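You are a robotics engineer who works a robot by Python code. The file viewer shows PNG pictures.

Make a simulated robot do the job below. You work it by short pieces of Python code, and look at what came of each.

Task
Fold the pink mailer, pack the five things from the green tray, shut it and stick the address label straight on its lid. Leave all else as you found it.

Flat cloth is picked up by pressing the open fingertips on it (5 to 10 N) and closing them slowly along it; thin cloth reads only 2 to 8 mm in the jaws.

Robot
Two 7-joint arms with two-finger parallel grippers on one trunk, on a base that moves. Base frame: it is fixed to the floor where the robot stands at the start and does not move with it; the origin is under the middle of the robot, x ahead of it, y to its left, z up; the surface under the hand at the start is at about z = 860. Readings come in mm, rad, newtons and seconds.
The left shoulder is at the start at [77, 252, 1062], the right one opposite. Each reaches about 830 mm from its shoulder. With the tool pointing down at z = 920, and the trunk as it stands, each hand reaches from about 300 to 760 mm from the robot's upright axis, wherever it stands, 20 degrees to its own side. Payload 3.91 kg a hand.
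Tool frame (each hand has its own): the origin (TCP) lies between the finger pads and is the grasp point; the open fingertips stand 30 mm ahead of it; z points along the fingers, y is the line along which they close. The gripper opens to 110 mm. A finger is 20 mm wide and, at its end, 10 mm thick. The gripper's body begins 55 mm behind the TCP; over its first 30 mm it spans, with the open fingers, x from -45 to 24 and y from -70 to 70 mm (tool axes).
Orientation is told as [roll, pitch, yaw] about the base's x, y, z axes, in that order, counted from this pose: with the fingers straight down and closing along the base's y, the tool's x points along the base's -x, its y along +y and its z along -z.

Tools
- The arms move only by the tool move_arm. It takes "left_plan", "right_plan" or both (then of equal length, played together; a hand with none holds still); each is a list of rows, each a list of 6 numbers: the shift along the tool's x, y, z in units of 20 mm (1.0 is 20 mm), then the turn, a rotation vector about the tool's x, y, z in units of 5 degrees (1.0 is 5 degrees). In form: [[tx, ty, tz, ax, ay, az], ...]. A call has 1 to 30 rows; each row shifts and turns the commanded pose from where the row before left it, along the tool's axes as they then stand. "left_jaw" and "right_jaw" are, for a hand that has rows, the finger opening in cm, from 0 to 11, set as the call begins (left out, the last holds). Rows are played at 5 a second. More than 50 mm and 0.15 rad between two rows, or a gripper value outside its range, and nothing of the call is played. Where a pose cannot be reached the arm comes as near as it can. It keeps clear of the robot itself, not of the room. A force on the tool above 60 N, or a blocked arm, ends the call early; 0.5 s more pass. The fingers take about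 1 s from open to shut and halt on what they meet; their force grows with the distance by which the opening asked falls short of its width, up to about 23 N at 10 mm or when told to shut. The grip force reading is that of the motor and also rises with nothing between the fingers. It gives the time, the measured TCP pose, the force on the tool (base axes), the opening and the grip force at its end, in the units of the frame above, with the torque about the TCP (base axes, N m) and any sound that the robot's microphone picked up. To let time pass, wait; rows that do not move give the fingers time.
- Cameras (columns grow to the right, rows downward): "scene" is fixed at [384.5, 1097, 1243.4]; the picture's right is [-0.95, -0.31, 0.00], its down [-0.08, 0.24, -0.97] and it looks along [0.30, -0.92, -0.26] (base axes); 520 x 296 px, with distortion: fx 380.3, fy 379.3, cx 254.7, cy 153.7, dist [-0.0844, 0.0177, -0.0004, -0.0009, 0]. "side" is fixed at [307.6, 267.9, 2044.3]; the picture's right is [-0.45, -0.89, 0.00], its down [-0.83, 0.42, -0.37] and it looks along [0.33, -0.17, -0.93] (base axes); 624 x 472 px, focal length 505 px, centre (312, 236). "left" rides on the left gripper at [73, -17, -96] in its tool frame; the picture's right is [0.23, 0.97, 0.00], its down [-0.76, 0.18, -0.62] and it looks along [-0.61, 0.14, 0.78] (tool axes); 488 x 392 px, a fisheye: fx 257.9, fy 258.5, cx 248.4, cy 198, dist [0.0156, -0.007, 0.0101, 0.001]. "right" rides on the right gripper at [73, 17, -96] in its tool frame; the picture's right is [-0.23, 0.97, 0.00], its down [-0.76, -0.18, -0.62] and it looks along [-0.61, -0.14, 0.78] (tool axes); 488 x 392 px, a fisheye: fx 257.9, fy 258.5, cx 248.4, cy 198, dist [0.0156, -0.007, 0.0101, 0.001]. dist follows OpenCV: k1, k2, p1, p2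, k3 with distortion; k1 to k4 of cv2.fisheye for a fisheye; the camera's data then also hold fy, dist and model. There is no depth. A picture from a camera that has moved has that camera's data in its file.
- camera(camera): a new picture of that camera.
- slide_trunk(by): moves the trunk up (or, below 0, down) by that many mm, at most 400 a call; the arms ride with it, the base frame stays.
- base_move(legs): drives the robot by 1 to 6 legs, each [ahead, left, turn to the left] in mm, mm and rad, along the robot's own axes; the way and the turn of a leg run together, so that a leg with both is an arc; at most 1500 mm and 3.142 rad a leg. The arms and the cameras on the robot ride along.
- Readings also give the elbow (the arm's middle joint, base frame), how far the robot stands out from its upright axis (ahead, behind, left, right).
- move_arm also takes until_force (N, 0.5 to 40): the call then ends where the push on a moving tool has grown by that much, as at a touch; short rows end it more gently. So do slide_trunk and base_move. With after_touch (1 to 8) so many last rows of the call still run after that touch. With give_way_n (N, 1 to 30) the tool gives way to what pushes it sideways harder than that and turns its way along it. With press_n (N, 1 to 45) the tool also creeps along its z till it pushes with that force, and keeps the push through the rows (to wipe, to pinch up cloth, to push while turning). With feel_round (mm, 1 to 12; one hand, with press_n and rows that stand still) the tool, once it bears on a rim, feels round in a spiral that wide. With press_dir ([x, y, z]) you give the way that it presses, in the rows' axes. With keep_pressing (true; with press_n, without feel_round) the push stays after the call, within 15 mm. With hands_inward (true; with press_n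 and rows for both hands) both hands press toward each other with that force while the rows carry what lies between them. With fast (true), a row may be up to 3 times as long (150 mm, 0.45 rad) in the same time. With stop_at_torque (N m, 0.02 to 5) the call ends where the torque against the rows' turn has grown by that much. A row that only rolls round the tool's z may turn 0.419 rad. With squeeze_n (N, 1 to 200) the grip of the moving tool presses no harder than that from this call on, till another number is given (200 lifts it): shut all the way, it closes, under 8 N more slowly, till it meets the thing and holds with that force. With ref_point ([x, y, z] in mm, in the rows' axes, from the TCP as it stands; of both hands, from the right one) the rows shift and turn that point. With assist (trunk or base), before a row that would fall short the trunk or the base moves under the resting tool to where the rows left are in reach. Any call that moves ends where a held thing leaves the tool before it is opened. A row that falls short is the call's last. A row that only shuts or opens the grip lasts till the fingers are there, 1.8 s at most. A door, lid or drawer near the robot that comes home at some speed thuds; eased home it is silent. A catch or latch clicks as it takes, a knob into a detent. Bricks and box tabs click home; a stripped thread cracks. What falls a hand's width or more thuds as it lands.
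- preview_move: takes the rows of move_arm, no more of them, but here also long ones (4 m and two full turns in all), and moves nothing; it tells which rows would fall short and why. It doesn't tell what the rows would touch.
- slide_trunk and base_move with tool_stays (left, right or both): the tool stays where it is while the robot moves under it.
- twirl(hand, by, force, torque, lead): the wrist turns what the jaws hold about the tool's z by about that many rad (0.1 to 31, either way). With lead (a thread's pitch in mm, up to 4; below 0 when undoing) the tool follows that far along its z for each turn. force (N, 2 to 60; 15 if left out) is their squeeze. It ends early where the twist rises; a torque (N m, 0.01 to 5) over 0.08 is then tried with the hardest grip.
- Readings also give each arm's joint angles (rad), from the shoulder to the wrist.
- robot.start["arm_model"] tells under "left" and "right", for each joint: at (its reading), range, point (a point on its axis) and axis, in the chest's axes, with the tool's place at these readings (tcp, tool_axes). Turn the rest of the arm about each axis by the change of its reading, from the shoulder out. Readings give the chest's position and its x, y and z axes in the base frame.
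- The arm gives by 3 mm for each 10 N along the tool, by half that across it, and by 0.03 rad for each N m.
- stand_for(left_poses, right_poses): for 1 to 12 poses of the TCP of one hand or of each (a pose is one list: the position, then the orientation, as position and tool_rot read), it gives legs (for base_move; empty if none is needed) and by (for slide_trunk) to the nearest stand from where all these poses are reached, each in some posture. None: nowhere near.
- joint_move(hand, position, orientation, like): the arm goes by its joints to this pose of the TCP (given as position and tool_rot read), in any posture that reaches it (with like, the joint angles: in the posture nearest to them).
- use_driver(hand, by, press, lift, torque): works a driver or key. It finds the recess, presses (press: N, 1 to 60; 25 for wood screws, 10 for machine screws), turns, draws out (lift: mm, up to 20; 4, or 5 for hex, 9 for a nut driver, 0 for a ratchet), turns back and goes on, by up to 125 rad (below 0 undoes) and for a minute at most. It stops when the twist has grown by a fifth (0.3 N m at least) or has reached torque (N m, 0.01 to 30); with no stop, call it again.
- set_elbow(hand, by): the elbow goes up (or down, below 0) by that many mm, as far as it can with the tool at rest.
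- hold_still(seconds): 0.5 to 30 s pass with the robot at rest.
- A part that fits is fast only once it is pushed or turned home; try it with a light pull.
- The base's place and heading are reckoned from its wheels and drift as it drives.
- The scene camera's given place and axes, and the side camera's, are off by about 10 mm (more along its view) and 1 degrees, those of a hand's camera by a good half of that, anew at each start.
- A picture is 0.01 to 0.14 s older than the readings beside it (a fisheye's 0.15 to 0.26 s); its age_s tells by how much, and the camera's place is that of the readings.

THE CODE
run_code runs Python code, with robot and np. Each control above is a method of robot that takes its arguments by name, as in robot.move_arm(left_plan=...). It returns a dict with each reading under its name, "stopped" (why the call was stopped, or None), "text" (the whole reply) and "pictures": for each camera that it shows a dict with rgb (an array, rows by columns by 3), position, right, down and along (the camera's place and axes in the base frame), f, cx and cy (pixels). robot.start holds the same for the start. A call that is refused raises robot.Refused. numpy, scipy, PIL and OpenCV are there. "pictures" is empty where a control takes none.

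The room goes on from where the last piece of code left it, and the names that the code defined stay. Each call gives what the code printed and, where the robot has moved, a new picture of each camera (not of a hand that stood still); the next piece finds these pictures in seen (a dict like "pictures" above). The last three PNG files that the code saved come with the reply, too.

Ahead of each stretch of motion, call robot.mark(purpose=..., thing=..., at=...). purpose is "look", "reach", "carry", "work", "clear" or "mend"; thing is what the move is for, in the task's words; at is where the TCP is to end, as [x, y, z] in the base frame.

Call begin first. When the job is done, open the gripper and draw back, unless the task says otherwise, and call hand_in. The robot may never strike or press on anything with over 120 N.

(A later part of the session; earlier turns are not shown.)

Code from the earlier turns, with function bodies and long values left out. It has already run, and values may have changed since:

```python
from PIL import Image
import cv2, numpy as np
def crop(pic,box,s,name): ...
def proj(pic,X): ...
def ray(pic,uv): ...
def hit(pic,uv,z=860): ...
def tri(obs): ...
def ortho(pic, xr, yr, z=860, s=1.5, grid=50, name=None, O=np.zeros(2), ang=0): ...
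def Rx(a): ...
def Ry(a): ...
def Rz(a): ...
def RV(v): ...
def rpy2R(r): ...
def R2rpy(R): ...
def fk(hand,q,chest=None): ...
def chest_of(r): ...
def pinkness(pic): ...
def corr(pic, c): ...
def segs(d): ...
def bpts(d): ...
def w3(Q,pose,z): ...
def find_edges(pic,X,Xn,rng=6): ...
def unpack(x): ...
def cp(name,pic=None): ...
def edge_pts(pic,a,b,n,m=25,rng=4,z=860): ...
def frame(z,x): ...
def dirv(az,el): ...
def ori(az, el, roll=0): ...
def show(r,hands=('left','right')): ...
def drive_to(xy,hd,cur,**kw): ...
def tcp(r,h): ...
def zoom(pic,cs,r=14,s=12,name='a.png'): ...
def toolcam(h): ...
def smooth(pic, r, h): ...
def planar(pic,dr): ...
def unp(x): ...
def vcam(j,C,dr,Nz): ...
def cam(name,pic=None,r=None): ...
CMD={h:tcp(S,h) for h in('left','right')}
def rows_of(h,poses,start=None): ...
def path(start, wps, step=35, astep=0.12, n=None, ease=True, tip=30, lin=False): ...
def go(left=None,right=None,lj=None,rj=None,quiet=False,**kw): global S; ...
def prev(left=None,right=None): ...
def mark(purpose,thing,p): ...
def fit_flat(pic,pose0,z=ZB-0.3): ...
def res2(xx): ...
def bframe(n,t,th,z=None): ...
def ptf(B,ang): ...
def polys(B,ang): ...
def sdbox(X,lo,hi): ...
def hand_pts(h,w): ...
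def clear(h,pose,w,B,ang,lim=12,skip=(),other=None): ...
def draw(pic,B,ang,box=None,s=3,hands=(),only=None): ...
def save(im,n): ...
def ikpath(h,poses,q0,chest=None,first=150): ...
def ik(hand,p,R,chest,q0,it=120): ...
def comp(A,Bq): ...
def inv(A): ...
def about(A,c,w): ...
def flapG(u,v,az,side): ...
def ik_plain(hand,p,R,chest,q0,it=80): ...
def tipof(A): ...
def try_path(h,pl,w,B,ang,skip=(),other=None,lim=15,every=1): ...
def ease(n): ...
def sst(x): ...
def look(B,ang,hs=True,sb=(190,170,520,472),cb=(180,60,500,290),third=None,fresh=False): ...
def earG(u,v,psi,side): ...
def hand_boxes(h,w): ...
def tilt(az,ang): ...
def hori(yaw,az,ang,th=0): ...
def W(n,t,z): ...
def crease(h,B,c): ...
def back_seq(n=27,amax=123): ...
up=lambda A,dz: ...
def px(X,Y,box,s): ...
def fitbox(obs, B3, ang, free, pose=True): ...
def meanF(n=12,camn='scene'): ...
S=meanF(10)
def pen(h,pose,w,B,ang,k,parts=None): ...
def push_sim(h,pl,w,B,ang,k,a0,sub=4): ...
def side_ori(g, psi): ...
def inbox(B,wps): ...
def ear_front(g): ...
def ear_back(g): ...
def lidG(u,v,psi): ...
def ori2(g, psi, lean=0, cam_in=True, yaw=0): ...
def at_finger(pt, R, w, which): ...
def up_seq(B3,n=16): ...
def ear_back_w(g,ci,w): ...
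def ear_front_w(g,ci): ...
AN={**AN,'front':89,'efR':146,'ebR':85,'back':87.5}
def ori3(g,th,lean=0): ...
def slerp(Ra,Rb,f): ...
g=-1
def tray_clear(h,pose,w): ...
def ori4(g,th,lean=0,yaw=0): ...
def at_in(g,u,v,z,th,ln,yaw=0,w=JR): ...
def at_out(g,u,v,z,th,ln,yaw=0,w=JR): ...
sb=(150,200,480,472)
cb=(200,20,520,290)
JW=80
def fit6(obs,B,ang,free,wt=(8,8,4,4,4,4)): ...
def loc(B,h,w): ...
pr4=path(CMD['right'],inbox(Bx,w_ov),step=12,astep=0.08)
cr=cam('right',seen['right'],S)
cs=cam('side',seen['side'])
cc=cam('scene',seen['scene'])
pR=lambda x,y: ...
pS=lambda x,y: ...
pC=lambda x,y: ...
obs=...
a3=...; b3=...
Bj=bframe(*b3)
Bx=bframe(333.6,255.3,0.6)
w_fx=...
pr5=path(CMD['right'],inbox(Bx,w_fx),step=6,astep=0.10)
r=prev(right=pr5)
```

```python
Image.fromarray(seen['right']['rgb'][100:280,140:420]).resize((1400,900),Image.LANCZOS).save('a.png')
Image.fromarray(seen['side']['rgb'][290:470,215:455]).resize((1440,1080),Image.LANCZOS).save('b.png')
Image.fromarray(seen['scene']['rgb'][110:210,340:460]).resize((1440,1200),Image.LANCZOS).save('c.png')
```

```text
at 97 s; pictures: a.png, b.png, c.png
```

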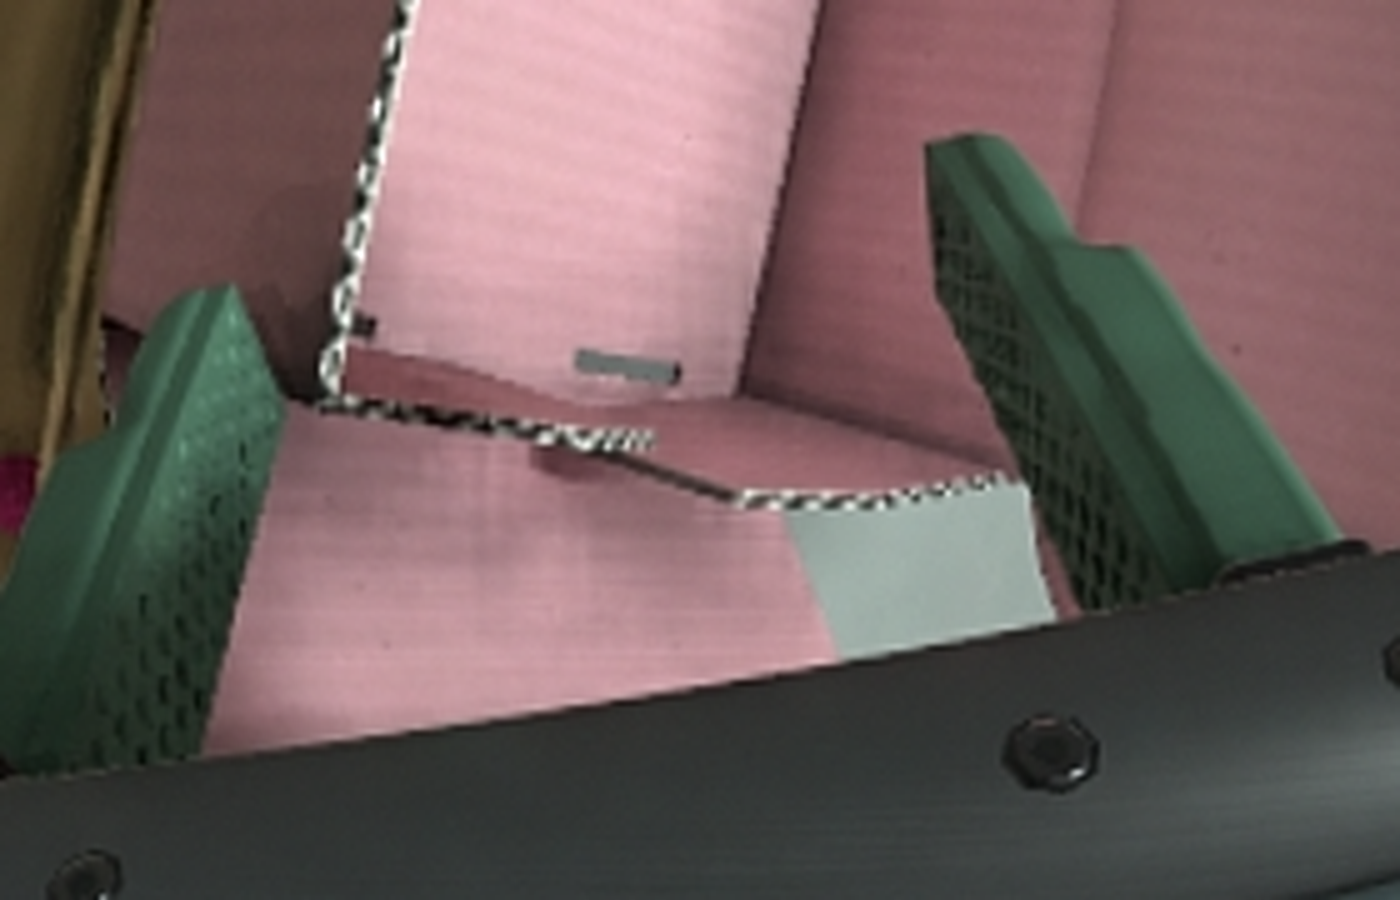

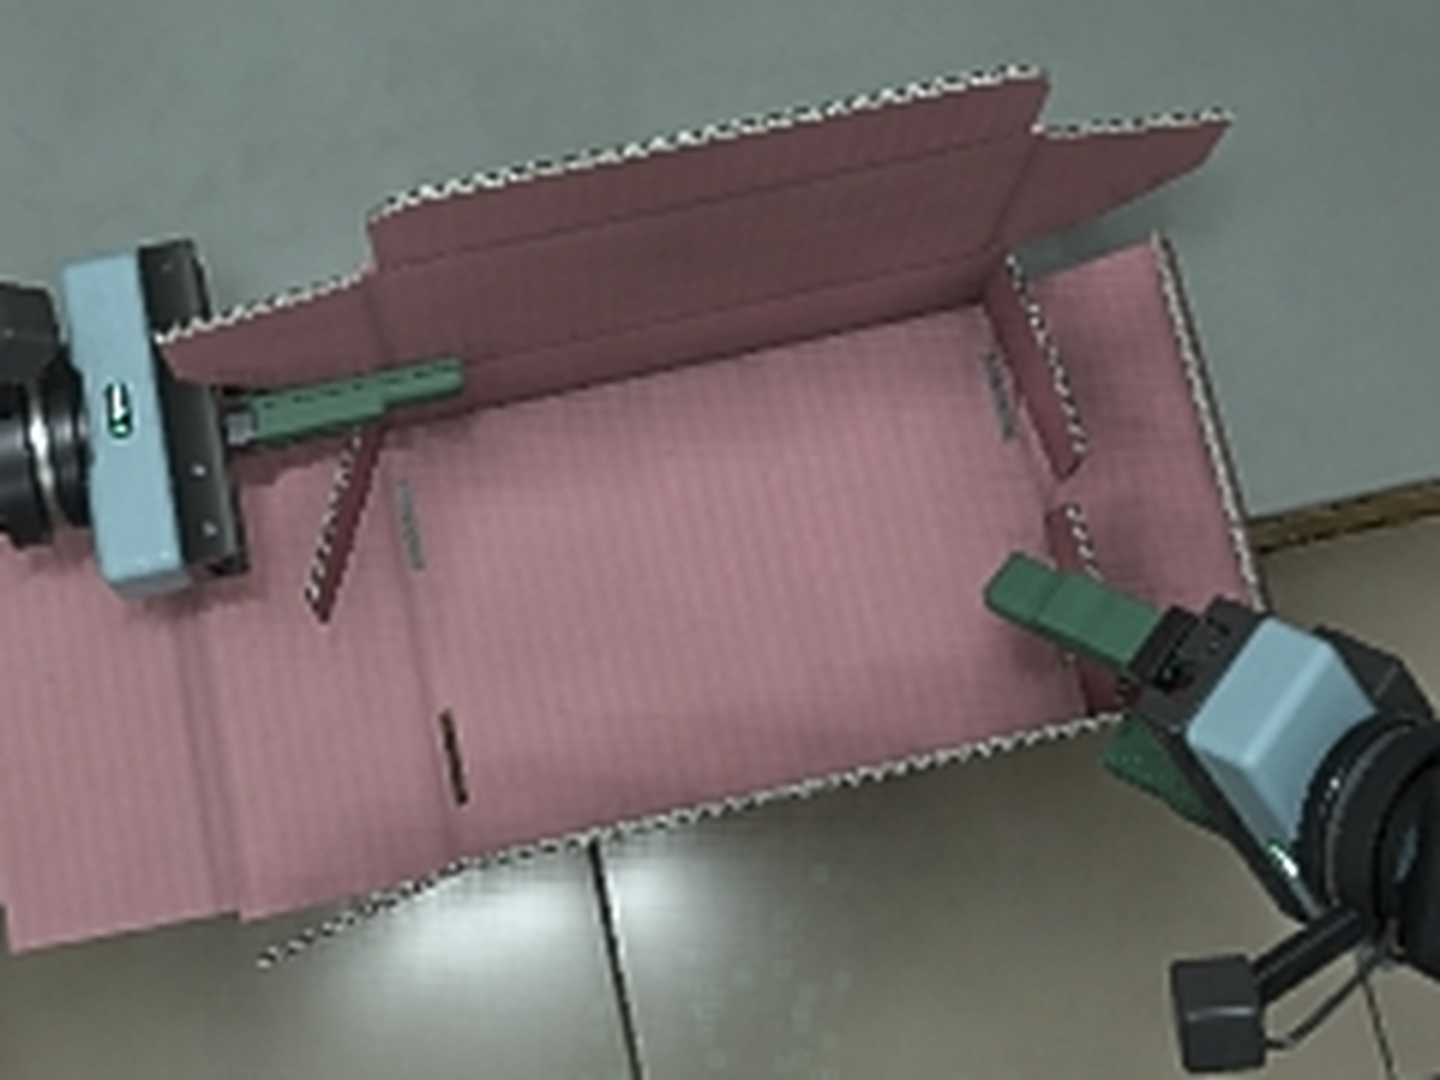

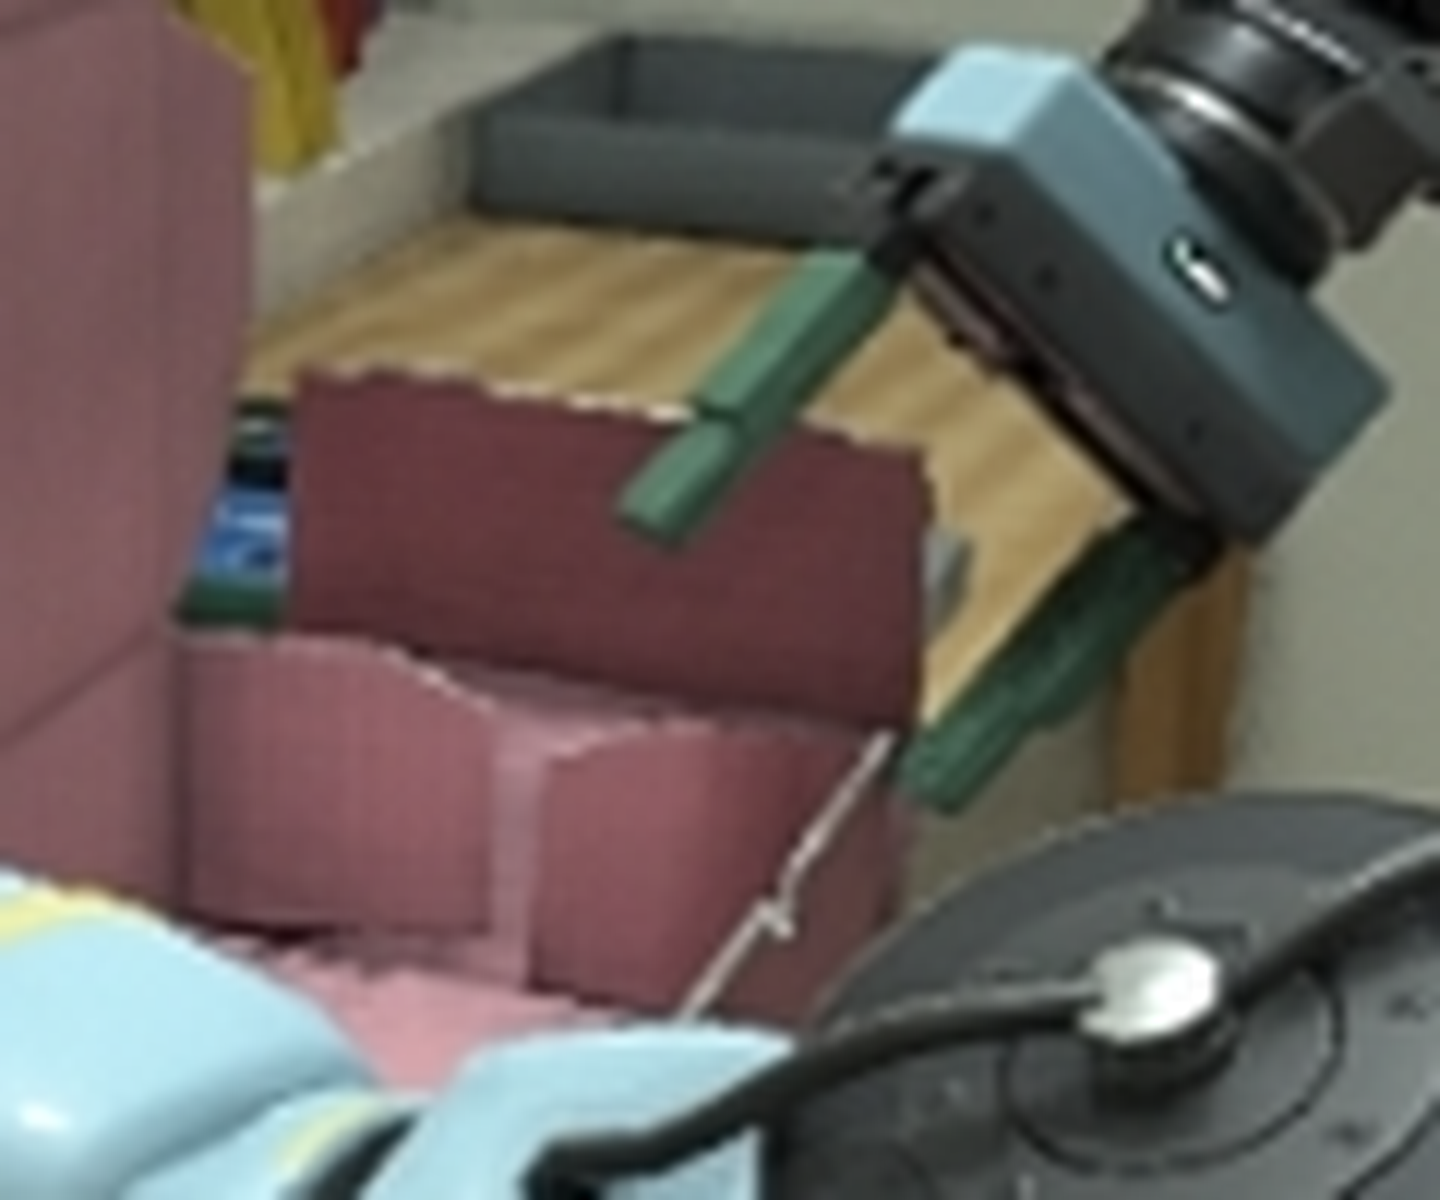

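```python
cr=cam('right',seen['right'],S); cs=cam('side',seen['side']); cc=cam('scene',seen['scene'])
pR=lambda x,y:np.array([140+x/5-0.5,100+y/5-0.5]); pS=lambda x,y:np.array([215+x/6-0.5,290+y/6-0.5]); pC=lambda x,y:np.array([340+x/12-0.5,110+y/12-0.5])
obs=[(cr,'front',(-157.5,-117.5),pR(333,400)),(cr,'bot',(-80,-119),pR(103,320)),(cr,'bot',(41,-114.3),pR(627,367)),(cr,'efR',(-139,-192.5),pR(652,440)),(cr,'ebR',(139,-192.5),pR(738,497)),
 (cs,'inR',(73.5,-281.5),pS(1157,237)),(cs,'front',(-157.5,117.5),pS(465,868)),(cs,'outL',(-80,199.5),pS(243,920)),(cs,'inL',(-73.5,281.5),pS(14,950)),(cs,'bot',(-41,114.3),pS(455,757)),(cs,'bot',(41,114.3),pS(411,525)),(cs,'bot',(41,-114.3),pS(1000,396)),
 (cs,'ebR',(139,-192.5),pS(1083,460)),(cs,'efR',(-139,-192.5),pS(1072,508)),(cs,'back',(157,-117.5),pS(1010,255)),
 (cc,'inR',(73.5,-281.5),pC(298,372)),(cc,'inR',(-73.5,-281.5),pC(928,452)),(cc,'front',(-157.5,-117.5),pC(888,738)),(cc,'outR',(80,-199.5),pC(283,640)),(cc,'outR',(-80,-199.5),pC(918,735)),(cc,'back',(157,-117.5),pC(178,632))]
b3,a3=fitbox(obs,np.array([333,252,0.5]),{**AN,'outR':45,'spR':25,'inR':25,'front':88,'back':88,'efR':88,'ebR':82},['outR','spR','inR','front','back','efR','ebR'])
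Bk=bframe(*b3); loc(Bk,'right',JW)
T=ptf(Bk,a3)
for k,uv in(('outR',(0,-199.5)),('inR',(0,-206.5)),('inR',(0,-281.5))): print(k,((T[k][0]+T[k][1]@np.r_[uv,0.]-Bk[0])@Bk[1]).round(1))
print(clear('right',CMD['right'],JW,Bk,a3,lim=30))
```

```text
box [3.299e+02 2.535e+02 2.000e-01] {'outR': 48.9, 'spR': -40.9, 'inR': 96.6, 'front': 90.3, 'back': 84.6, 'efR': 88.0, 'ebR': 82.7} res [-0.4, 1.9, -1.0, -0.1, -1.8, 0.4, 0.7, 0.3, -1.1, -0.0, -0.3, -1.8, -1.8, -0.8, -0.9, -0.1, -1.0, 0.1, -0.8, -0.3, -0.2, 0.6, -0.3, 1.3, -0.7, -1.1, -0.7, -1.3, -1.0, -1.5, -0.5, -0.0, 0.2, -0.4, 0.5, -0.6, -1.8, 0.8, 1.5, 1.1, -0.7, -0.3]
right tip [-57.1 -95.9  95.8] pads [ -82.2 -111.9   69.1] [-32.  -79.9 122.5] z [ 0.48  0.47 -0.74]
outR [   0.  -172.4   59.5]
inR [  -0.  -179.4   60.5]
inR [   0.  -160.5  133.1]
[(-1, 'efR', 'f-'), (-1, 'front', 'f-'), (16, 'front', 'F-'), (17, 'efR', 'F-'), (19, 'inR', 'body'), (22, 'inR', 'blk')]
at 97 s; pictures: none, as the robot has not moved
```

```python
AN.update(front=82,back=85,outR=49,spR=5,inR=51,efR=88,ebR=83,lid=3)
def padin(g,u,v,z,th,ln,yaw,w):
    R=ori4(g,th,ln,yaw); return (np.array([u,g*v,z],float)-g*R[:,1]*(w/2),R)
def pads(pl,B,w,g=-1):
    for q in pl:
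        p,R=tipof(q); Rb=B[1].T@R; c=(p-B[0])@B[1]; print('   out',(c+g*Rb[:,1]*w/2).round(0),'in',(c-g*Rb[:,1]*w/2).round(0))
wA=[padin(g,-46,104,144,38,-8,56,JW),padin(g,-55,160,154,38,-4,52,JW),padin(g,-57,190,134,40,0,50,JW),padin(g,-54,187,103,42,0,48,JW)]
pA=path(CMD['right'],inbox(Bk,wA),step=22,astep=0.10)
try_path('right',pA,JW,Bk,AN,lim=15)
r=prev(right=pA)
```

```text
0 [279. 160. 965.] [ 1.3  0.8 -1.   2.3  0.9 -1.2  2.3] 0.0 0.21 [(-6, 'efR', 'f-'), (-3, 'front', 'f-'), (13, 'front', 'F-')]
1 [291. 163. 983.] [ 1.3  0.8 -1.   2.3  0.9 -1.3  2.2] 0.0 0.25 [(10, 'efR', 'f-')]
2 [ 302.  165. 1004.] [ 1.4  0.7 -1.   2.2  1.  -1.3  2.2] 0.0 0.29 []
3 [ 308.  167. 1020.] [ 1.5  0.7 -1.   2.2  1.1 -1.3  2.2] 0.0 0.33 []
4 [ 310.  167. 1030.] [ 1.5  0.7 -1.   2.2  1.1 -1.3  2.2] 0.0 0.35 []
5 [ 308.  156. 1035.] [ 1.6  0.8 -1.1  2.2  1.2 -1.3  2.2] 0.0 0.33 []
6 [ 303.  132. 1039.] [ 1.6  0.9 -1.1  2.2  1.2 -1.3  2.2] 0.0 0.3 [(8, 'inR', 'f-')]
7 [ 300.  110. 1040.] [ 1.6  0.9 -1.1  2.2  1.2 -1.3  2.1] 0.0 0.28 [(10, 'inR', 'f-')]
8 [ 297.   89. 1030.] [ 1.6  1.  -1.1  2.3  1.2 -1.2  2.1] 0.0 0.24 []
9 [ 297.   83. 1015.] [ 1.5  1.  -1.1  2.3  1.1 -1.2  2.1] 0.0 0.22 []
10 [298.  84. 999.] [ 1.4  1.1 -1.1  2.3  1.1 -1.1  2. ] 0.0 0.23 []
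11 [298.  86. 991.] [ 1.4  1.  -1.1  2.3  1.1 -1.1  2. ] 0.0 0.23 [(12, 'inR', 'f-')]
every row is in reach
at 97 s; pictures: scene, side
```

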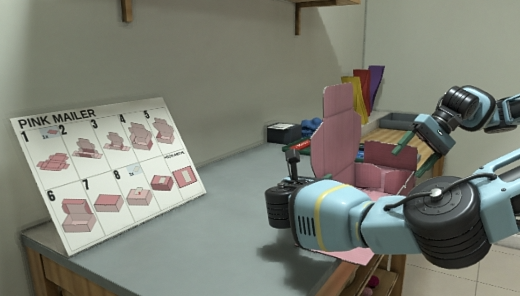

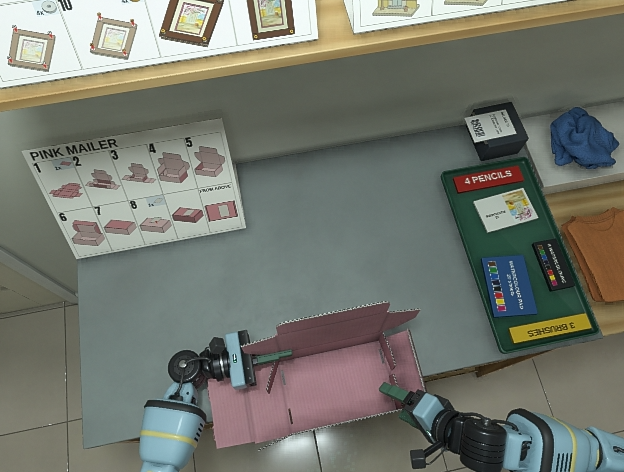

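```python
def padin(g,u,v,z,th,ln,yaw,w):
    R=ori4(g,th,ln,yaw); return (np.array([u,g*v,z],float)+g*R[:,1]*(w/2),R)
wA=[padin(g,-46,104,144,38,-8,56,JW),padin(g,-55,160,154,38,-4,52,JW),padin(g,-57,190,134,40,0,50,JW),padin(g,-54,187,103,42,0,48,JW)]
pA=path(CMD['right'],inbox(Bk,wA),step=22,astep=0.10)
try_path('right',pA,JW,Bk,AN,lim=15); pads(pA,Bk,JW)
Bt=bframe(334,256,0.7); JR=50
wB=inbox(Bk,[padin(g,-62,176,96,42,0,48,JR),padin(g,-63,146,108,42,0,49,JR),padin(g,-63,116,109,42,0,50,JR)])+inbox(Bt,[at_out(g,-93,121.5,70,42,0,50,JR),at_out(g,-81.3,120.3,70,42,0,50,JR)])
pB=path(pA[-1],wB,step=12,astep=0.10); pads(pB,Bk,JR)
try_path('right',pB,JR,Bk,AN,lim=15,skip=(('inR','f'),('spR','f'),('outR','f')))
r=prev(right=pA+pB)
```

```text
0 [270. 155. 961.] [ 1.2  0.8 -1.   2.3  0.9 -1.2  2.3] 0.0 0.18 [(-4, 'front', 'f-'), (-3, 'efR', 'f-')]
1 [264. 146. 971.] [ 1.2  0.8 -1.   2.4  0.9 -1.3  2.3] 0.0 0.16 [(8, 'front', 'f-'), (10, 'efR', 'f-')]
2 [258. 132. 980.] [ 1.3  0.9 -1.   2.4  1.  -1.3  2.2] 0.0 0.15 []
3 [255. 116. 985.] [ 1.3  0.9 -0.9  2.4  1.1 -1.3  2.2] 0.0 0.13 []
4 [252.  97. 989.] [ 1.3  1.  -0.9  2.4  1.1 -1.2  2.2] 0.0 0.11 []
5 [251.  79. 991.] [ 1.3  1.1 -0.9  2.4  1.1 -1.2  2.1] 0.0 0.11 []
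6 [250.  61. 987.] [ 1.2  1.2 -0.9  2.4  1.1 -1.1  2.1] 0.0 0.09 [(15, 'inR', 'f+')]
7 [250.  45. 974.] [ 1.2  1.2 -0.9  2.4  1.1 -1.1  2. ] 0.0 0.09 []
8 [251.  44. 959.] [ 1.1  1.2 -0.9  2.4  1.  -1.   2. ] 0.0 0.1 []
9 [253.  45. 945.] [ 1.1  1.2 -0.9  2.4  1.  -1.   2. ] 0.0 0.12 [(12, 'inR', 'f+')]
10 [254.  46. 938.] [ 1.   1.2 -0.9  2.4  1.  -1.   2. ] 0.0 0.13 [(9, 'inR', 'f+')]
   out [ -86. -115.   73.] in [-35. -82. 126.]
   out [ -92. -124.   84.] in [-40. -91. 136.]
   out [ -98. -138.   94.] in [ -46. -103.  144.]
   out [-102. -155.   99.] in [ -50. -119.  148.]
   out [-103. -175.  103.] in [ -53. -137.  152.]
   out [-104. -194.  105.] in [ -55. -155.  154.]
   out [-105. -212.  101.] in [ -56. -173.  151.]
   out [-104. -228.   87.] in [ -57. -189.  138.]
   out [-103. -229.   72.] in [ -57. -190.  124.]
   out [-100. -228.   57.] in [ -55. -188.  110.]
   out [ -98. -227.   49.] in [ -54. -187.  103.]
   out [ -90. -216.   60.] in [ -62. -191.   93.]
   out [ -90. -208.   61.] in [ -62. -183.   95.]
   out [ -90. -198.   63.] in [ -62. -173.   97.]
   out [ -90. -189.   68.] in [ -62. -164.  101.]
   out [ -91. -179.   72.] in [ -63. -155.  106.]
   out [ -91. -170.   75.] in [ -63. -145.  108.]
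   out [ -91. -159.   75.] in [ -63. -135.  109.]
   out [ -92. -149.   75.] in [ -63. -125.  109.]
   out [ -91. -139.   75.] in [ -63. -115.  109.]
   out [ -91. -127.   72.] in [ -62. -103.  106.]
   out [ -87. -120.   70.] in [-59. -96. 103.]
   out [ -80. -119.   70.] in [-52. -94. 103.]
   out [ -76. -119.   70.] in [-48. -94. 103.]
0 [254.  50. 938.] [ 1.1  1.2 -1.   2.4  1.  -0.9  2. ] 0.0 0.13 []
1 [255.  58. 939.] [ 1.1  1.2 -1.   2.4  0.9 -1.   2. ] 0.0 0.12 []
2 [255.  67. 941.] [ 1.1  1.2 -0.9  2.4  0.9 -1.   2. ] 0.0 0.12 []
3 [254.  77. 946.] [ 1.1  1.1 -0.9  2.4  0.9 -1.1  2.1] 0.0 0.11 []
4 [254.  86. 950.] [ 1.1  1.1 -0.9  2.4  0.9 -1.1  2.1] 0.0 0.1 []
5 [253.  96. 953.] [ 1.1  1.  -0.9  2.4  0.9 -1.2  2.1] 0.0 0.09 []
6 [253. 106. 953.] [ 1.1  1.  -0.9  2.4  0.8 -1.2  2.1] 0.0 0.09 []
7 [253. 116. 953.] [ 1.1  0.9 -0.9  2.4  0.8 -1.3  2.1] 0.0 0.09 []
8 [253. 127. 954.] [ 1.1  0.9 -0.9  2.4  0.8 -1.3  2.1] 0.0 0.09 [(15, 'efR', 'f-'), (15, 'front', 'f-')]
9 [254. 139. 950.] [ 1.1  0.8 -0.9  2.4  0.8 -1.3  2.1] 0.0 0.1 [(6, 'efR', 'f-'), (6, 'front', 'f-')]
10 [257. 146. 948.] [ 1.1  0.8 -0.9  2.4  0.7 -1.3  2.1] 0.0 0.12 [(-1, 'front', 'f-'), (0, 'efR', 'f-')]
11 [264. 147. 948.] [ 1.1  0.8 -0.9  2.4  0.8 -1.3  2.1] 0.0 0.14 [(-5, 'front', 'f-'), (-4, 'efR', 'f-'), (14, 'front', 'F-')]
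12 [268. 147. 948.] [ 1.1  0.8 -0.9  2.4  0.8 -1.3  2.1] 0.0 0.16 [(-4, 'efR', 'f-'), (-2, 'front', 'f-'), (12, 'front', 'F-')]
every row is in reach
at 97 s; pictures: scene, side
```

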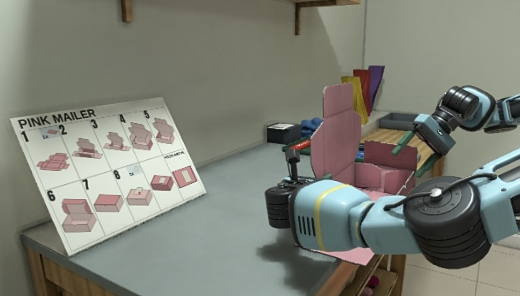

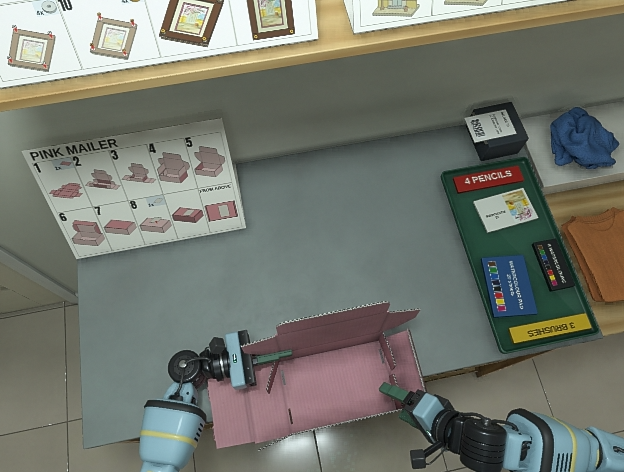

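```python
mark('mend','right side wall of the pink mailer',pA[-1][0])
go(right=pA)
if not S['stopped']:
    mark('work','right side wall of the pink mailer',pB[-1][0])
    go(right=pB,rj=JR); show(S,('left',))
Bx=Bt; AN.update(front=87,back=88,outR=90,spR=8,inR=52,efR=90,ebR=90,lid=0)
look(Bx,AN,third='right',fresh=True,sb=sb,cb=cb)
```

```text
right off plan [-0.4  0.9  0.2] 0.19
t 99.4 stopped None
  right [240.1 -25.9 960. ] [ 42.1   0.2 -62. ] F [-0.3, 0.1, 0.9] T [0.01, -0.01, -0.03] w 79.2 g 0.0 q [ 1.14  1.25 -1.02  2.38  0.97 -0.9   2.  ]
  > right joints allow a turn about the tool's z of: [1.047, -5.236]
right off plan [-1.   0.6  1. ] 0.06
t 102.4 stopped None
  right [277.3  68.4 971.3] [ 42.    0.1 -63.5] F [-1.5, -0.4, 0.2] T [-0.02, 0.03, 0.0] w 50.9 g 0.3 q [ 1.24  0.86 -1.07  2.35  0.78 -1.23  2.22]
  > right joints allow a turn about the tool's z of: [1.745, -6.283]
t 102.4 stopped None
  left [493.9 256.9 951.2] [ 70.   86.7 145.9] F [3.0, 1.1, -0.7] T [0.01, -0.01, 0.07] w 2.6 g 23.0 q [ 1.32  0.49 -1.04  0.94 -0.51  1.23 -1.69]
  > right joints allow a turn about the tool's z of: [1.745, -6.283]
at 102 s; pictures: scene, right, side, a.png, b.png, c.png
```

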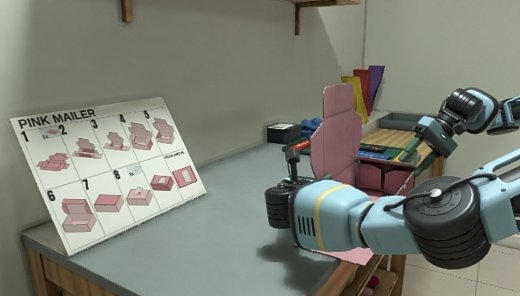

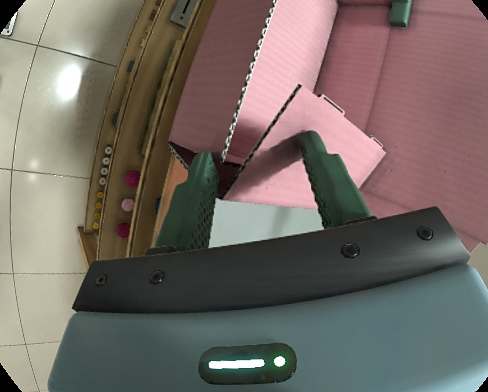

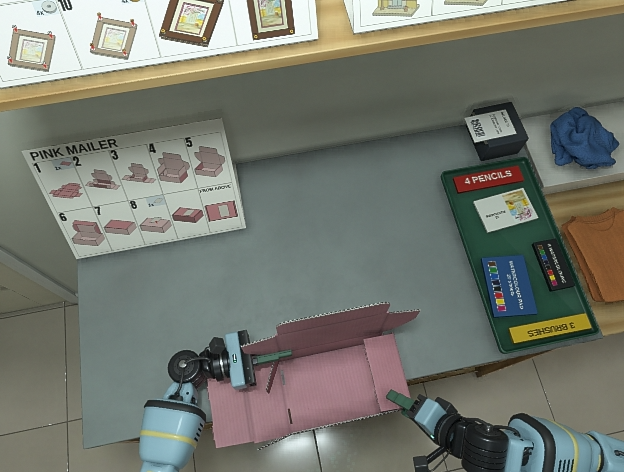

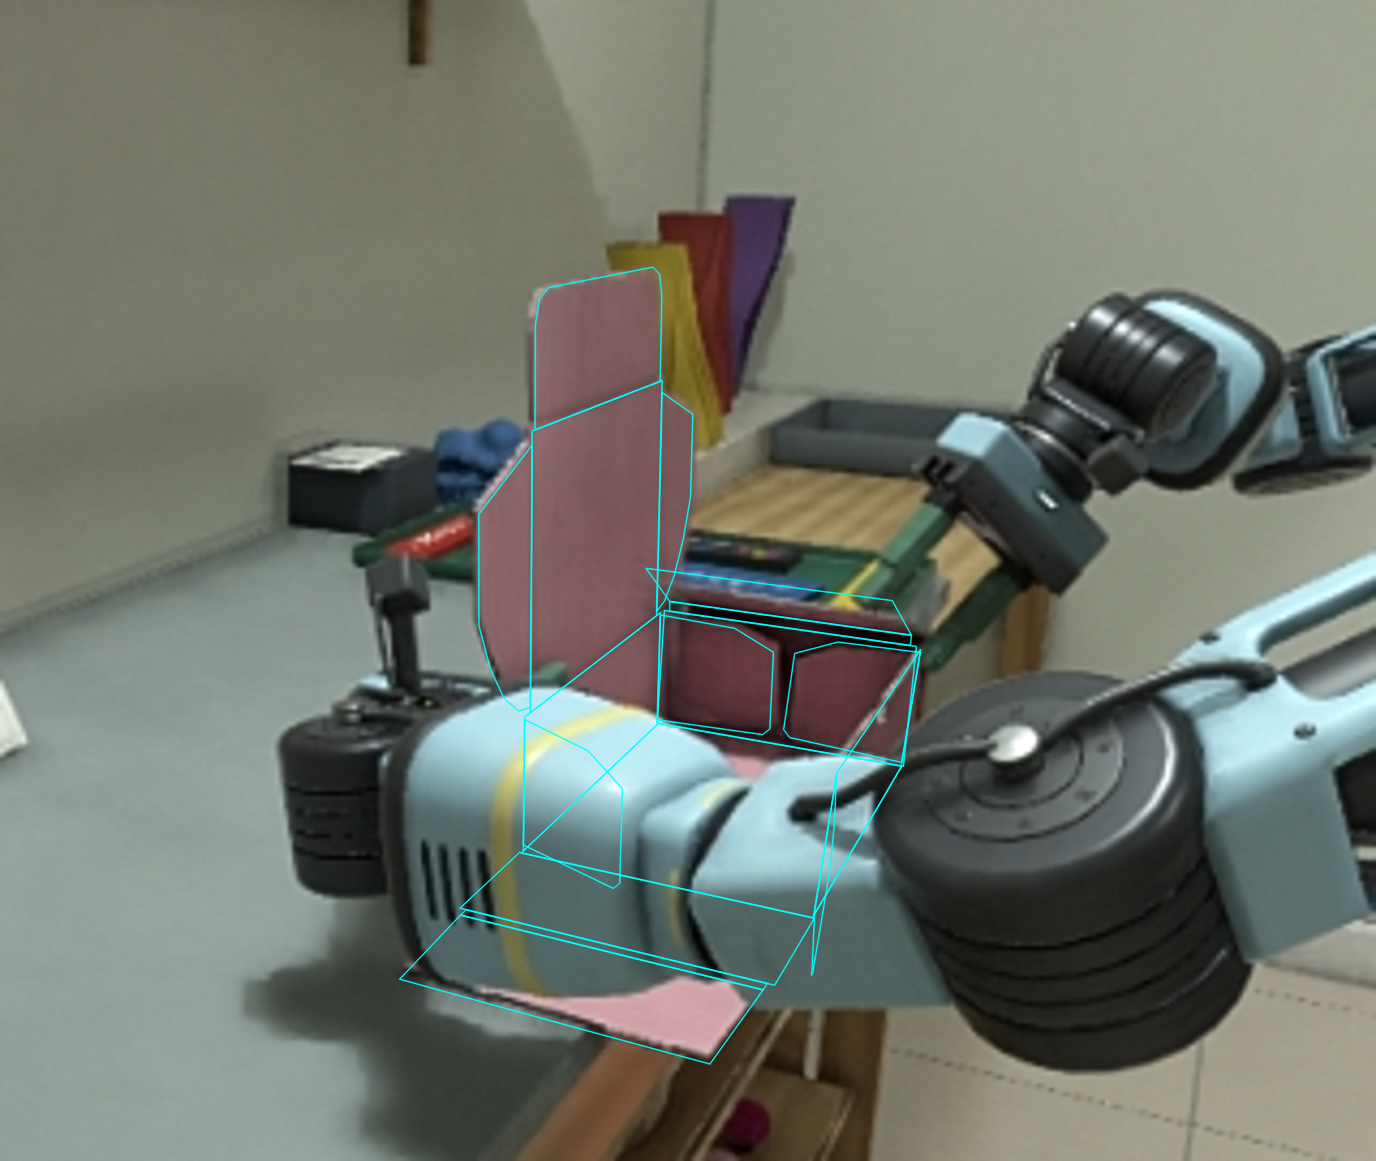

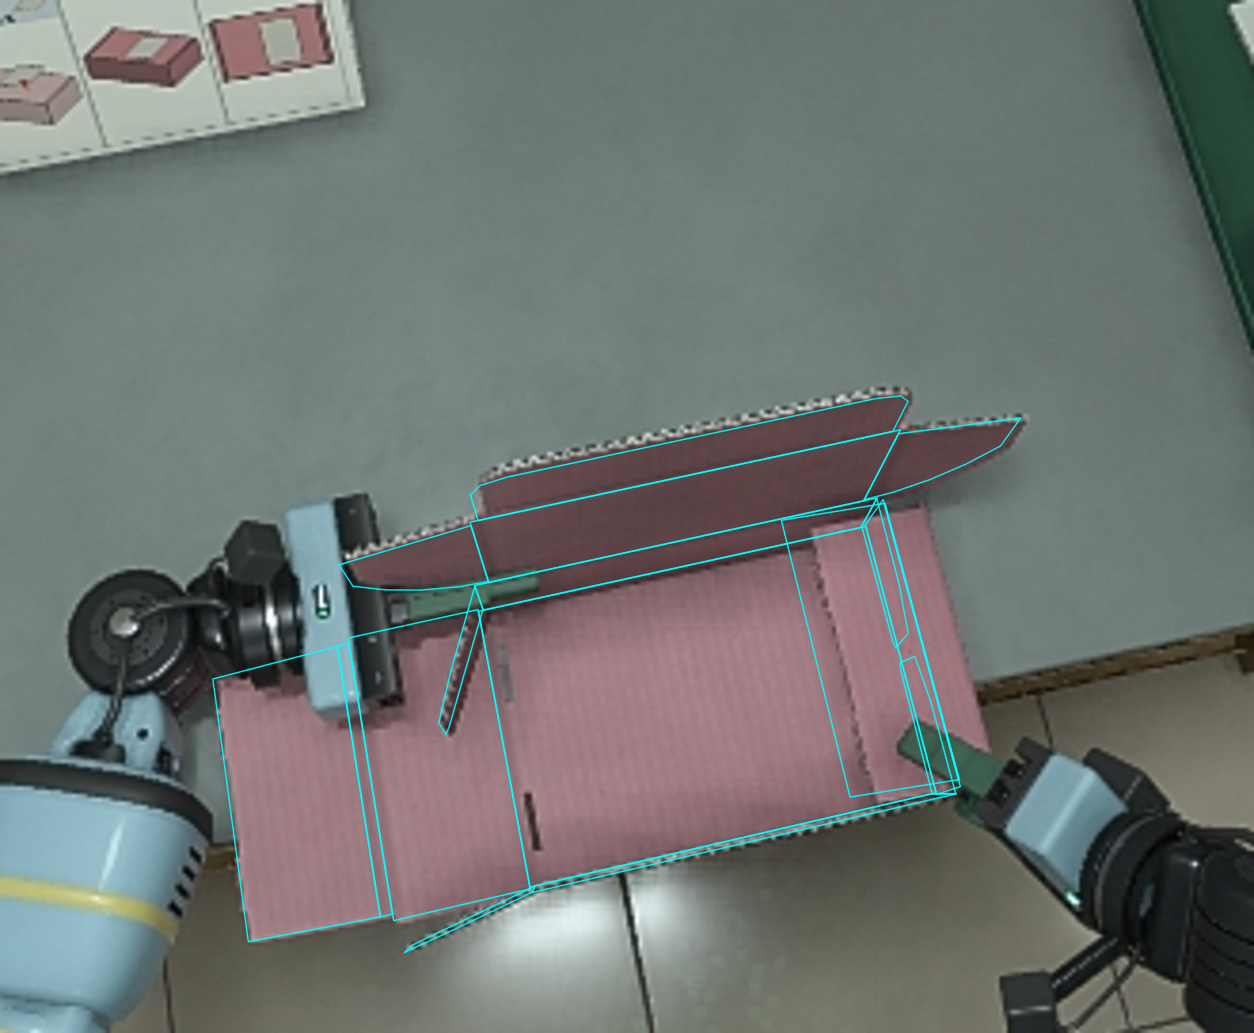

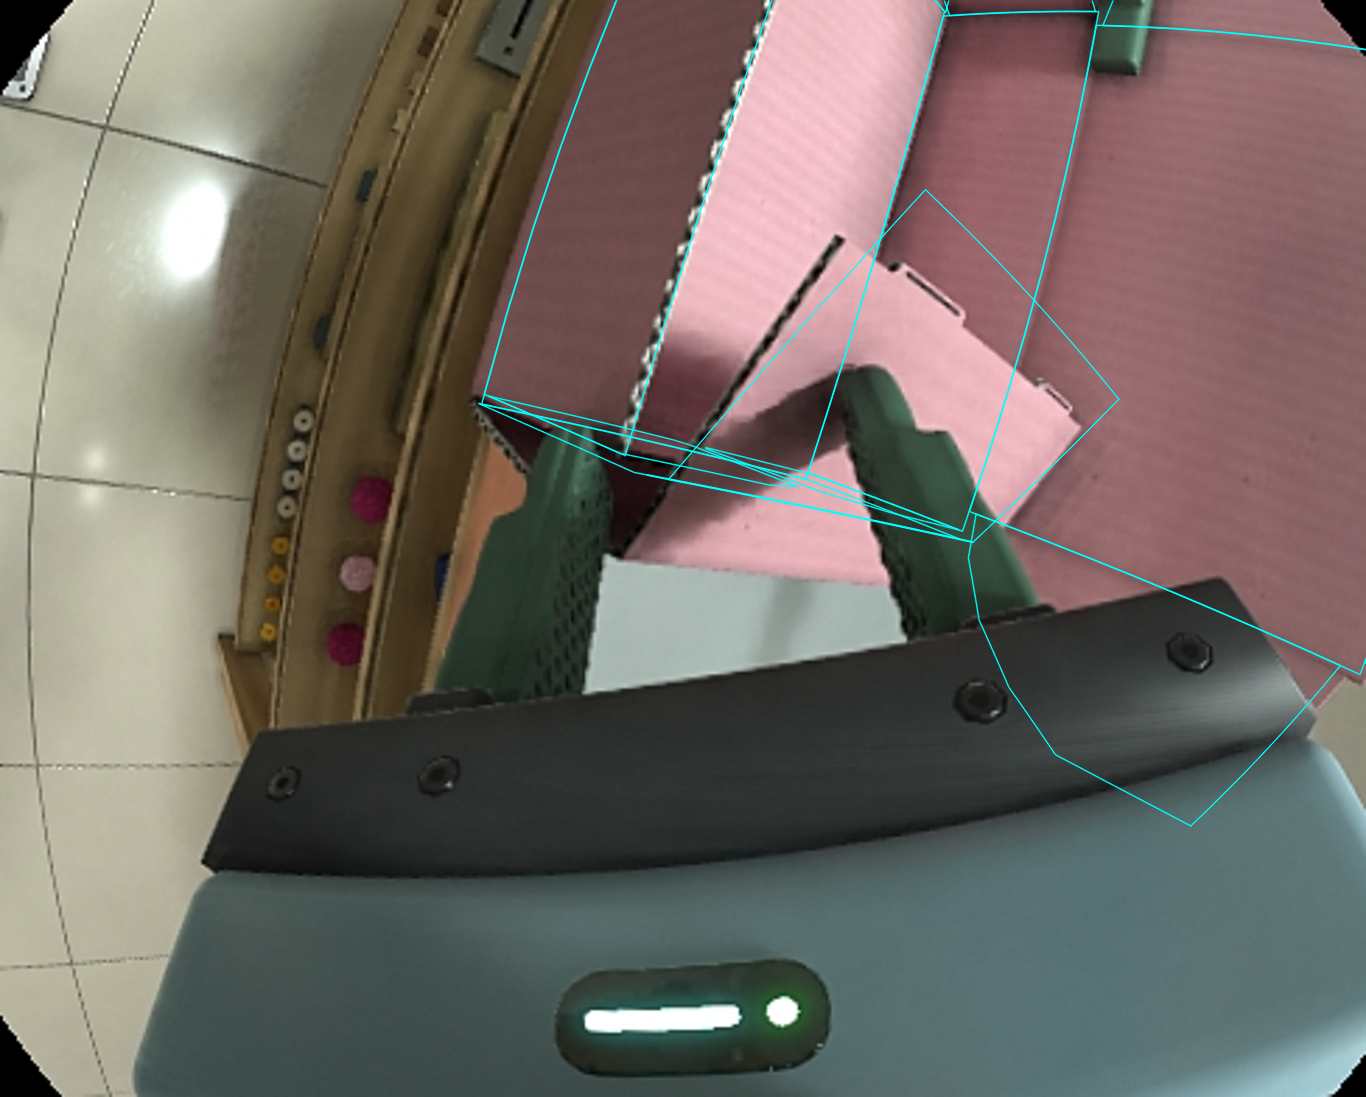

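```python
Image.fromarray(seen['right']['rgb'][70:250,140:420]).resize((1400,900),Image.LANCZOS).save('a.png')
Image.fromarray(seen['side']['rgb'][290:470,215:455]).resize((1440,1080),Image.LANCZOS).save('b.png')
Image.fromarray(seen['scene']['rgb'][120:220,340:460]).resize((1440,1200),Image.LANCZOS).save('c.png')
```

```text
at 102 s; pictures: a.png, b.png, c.png
```

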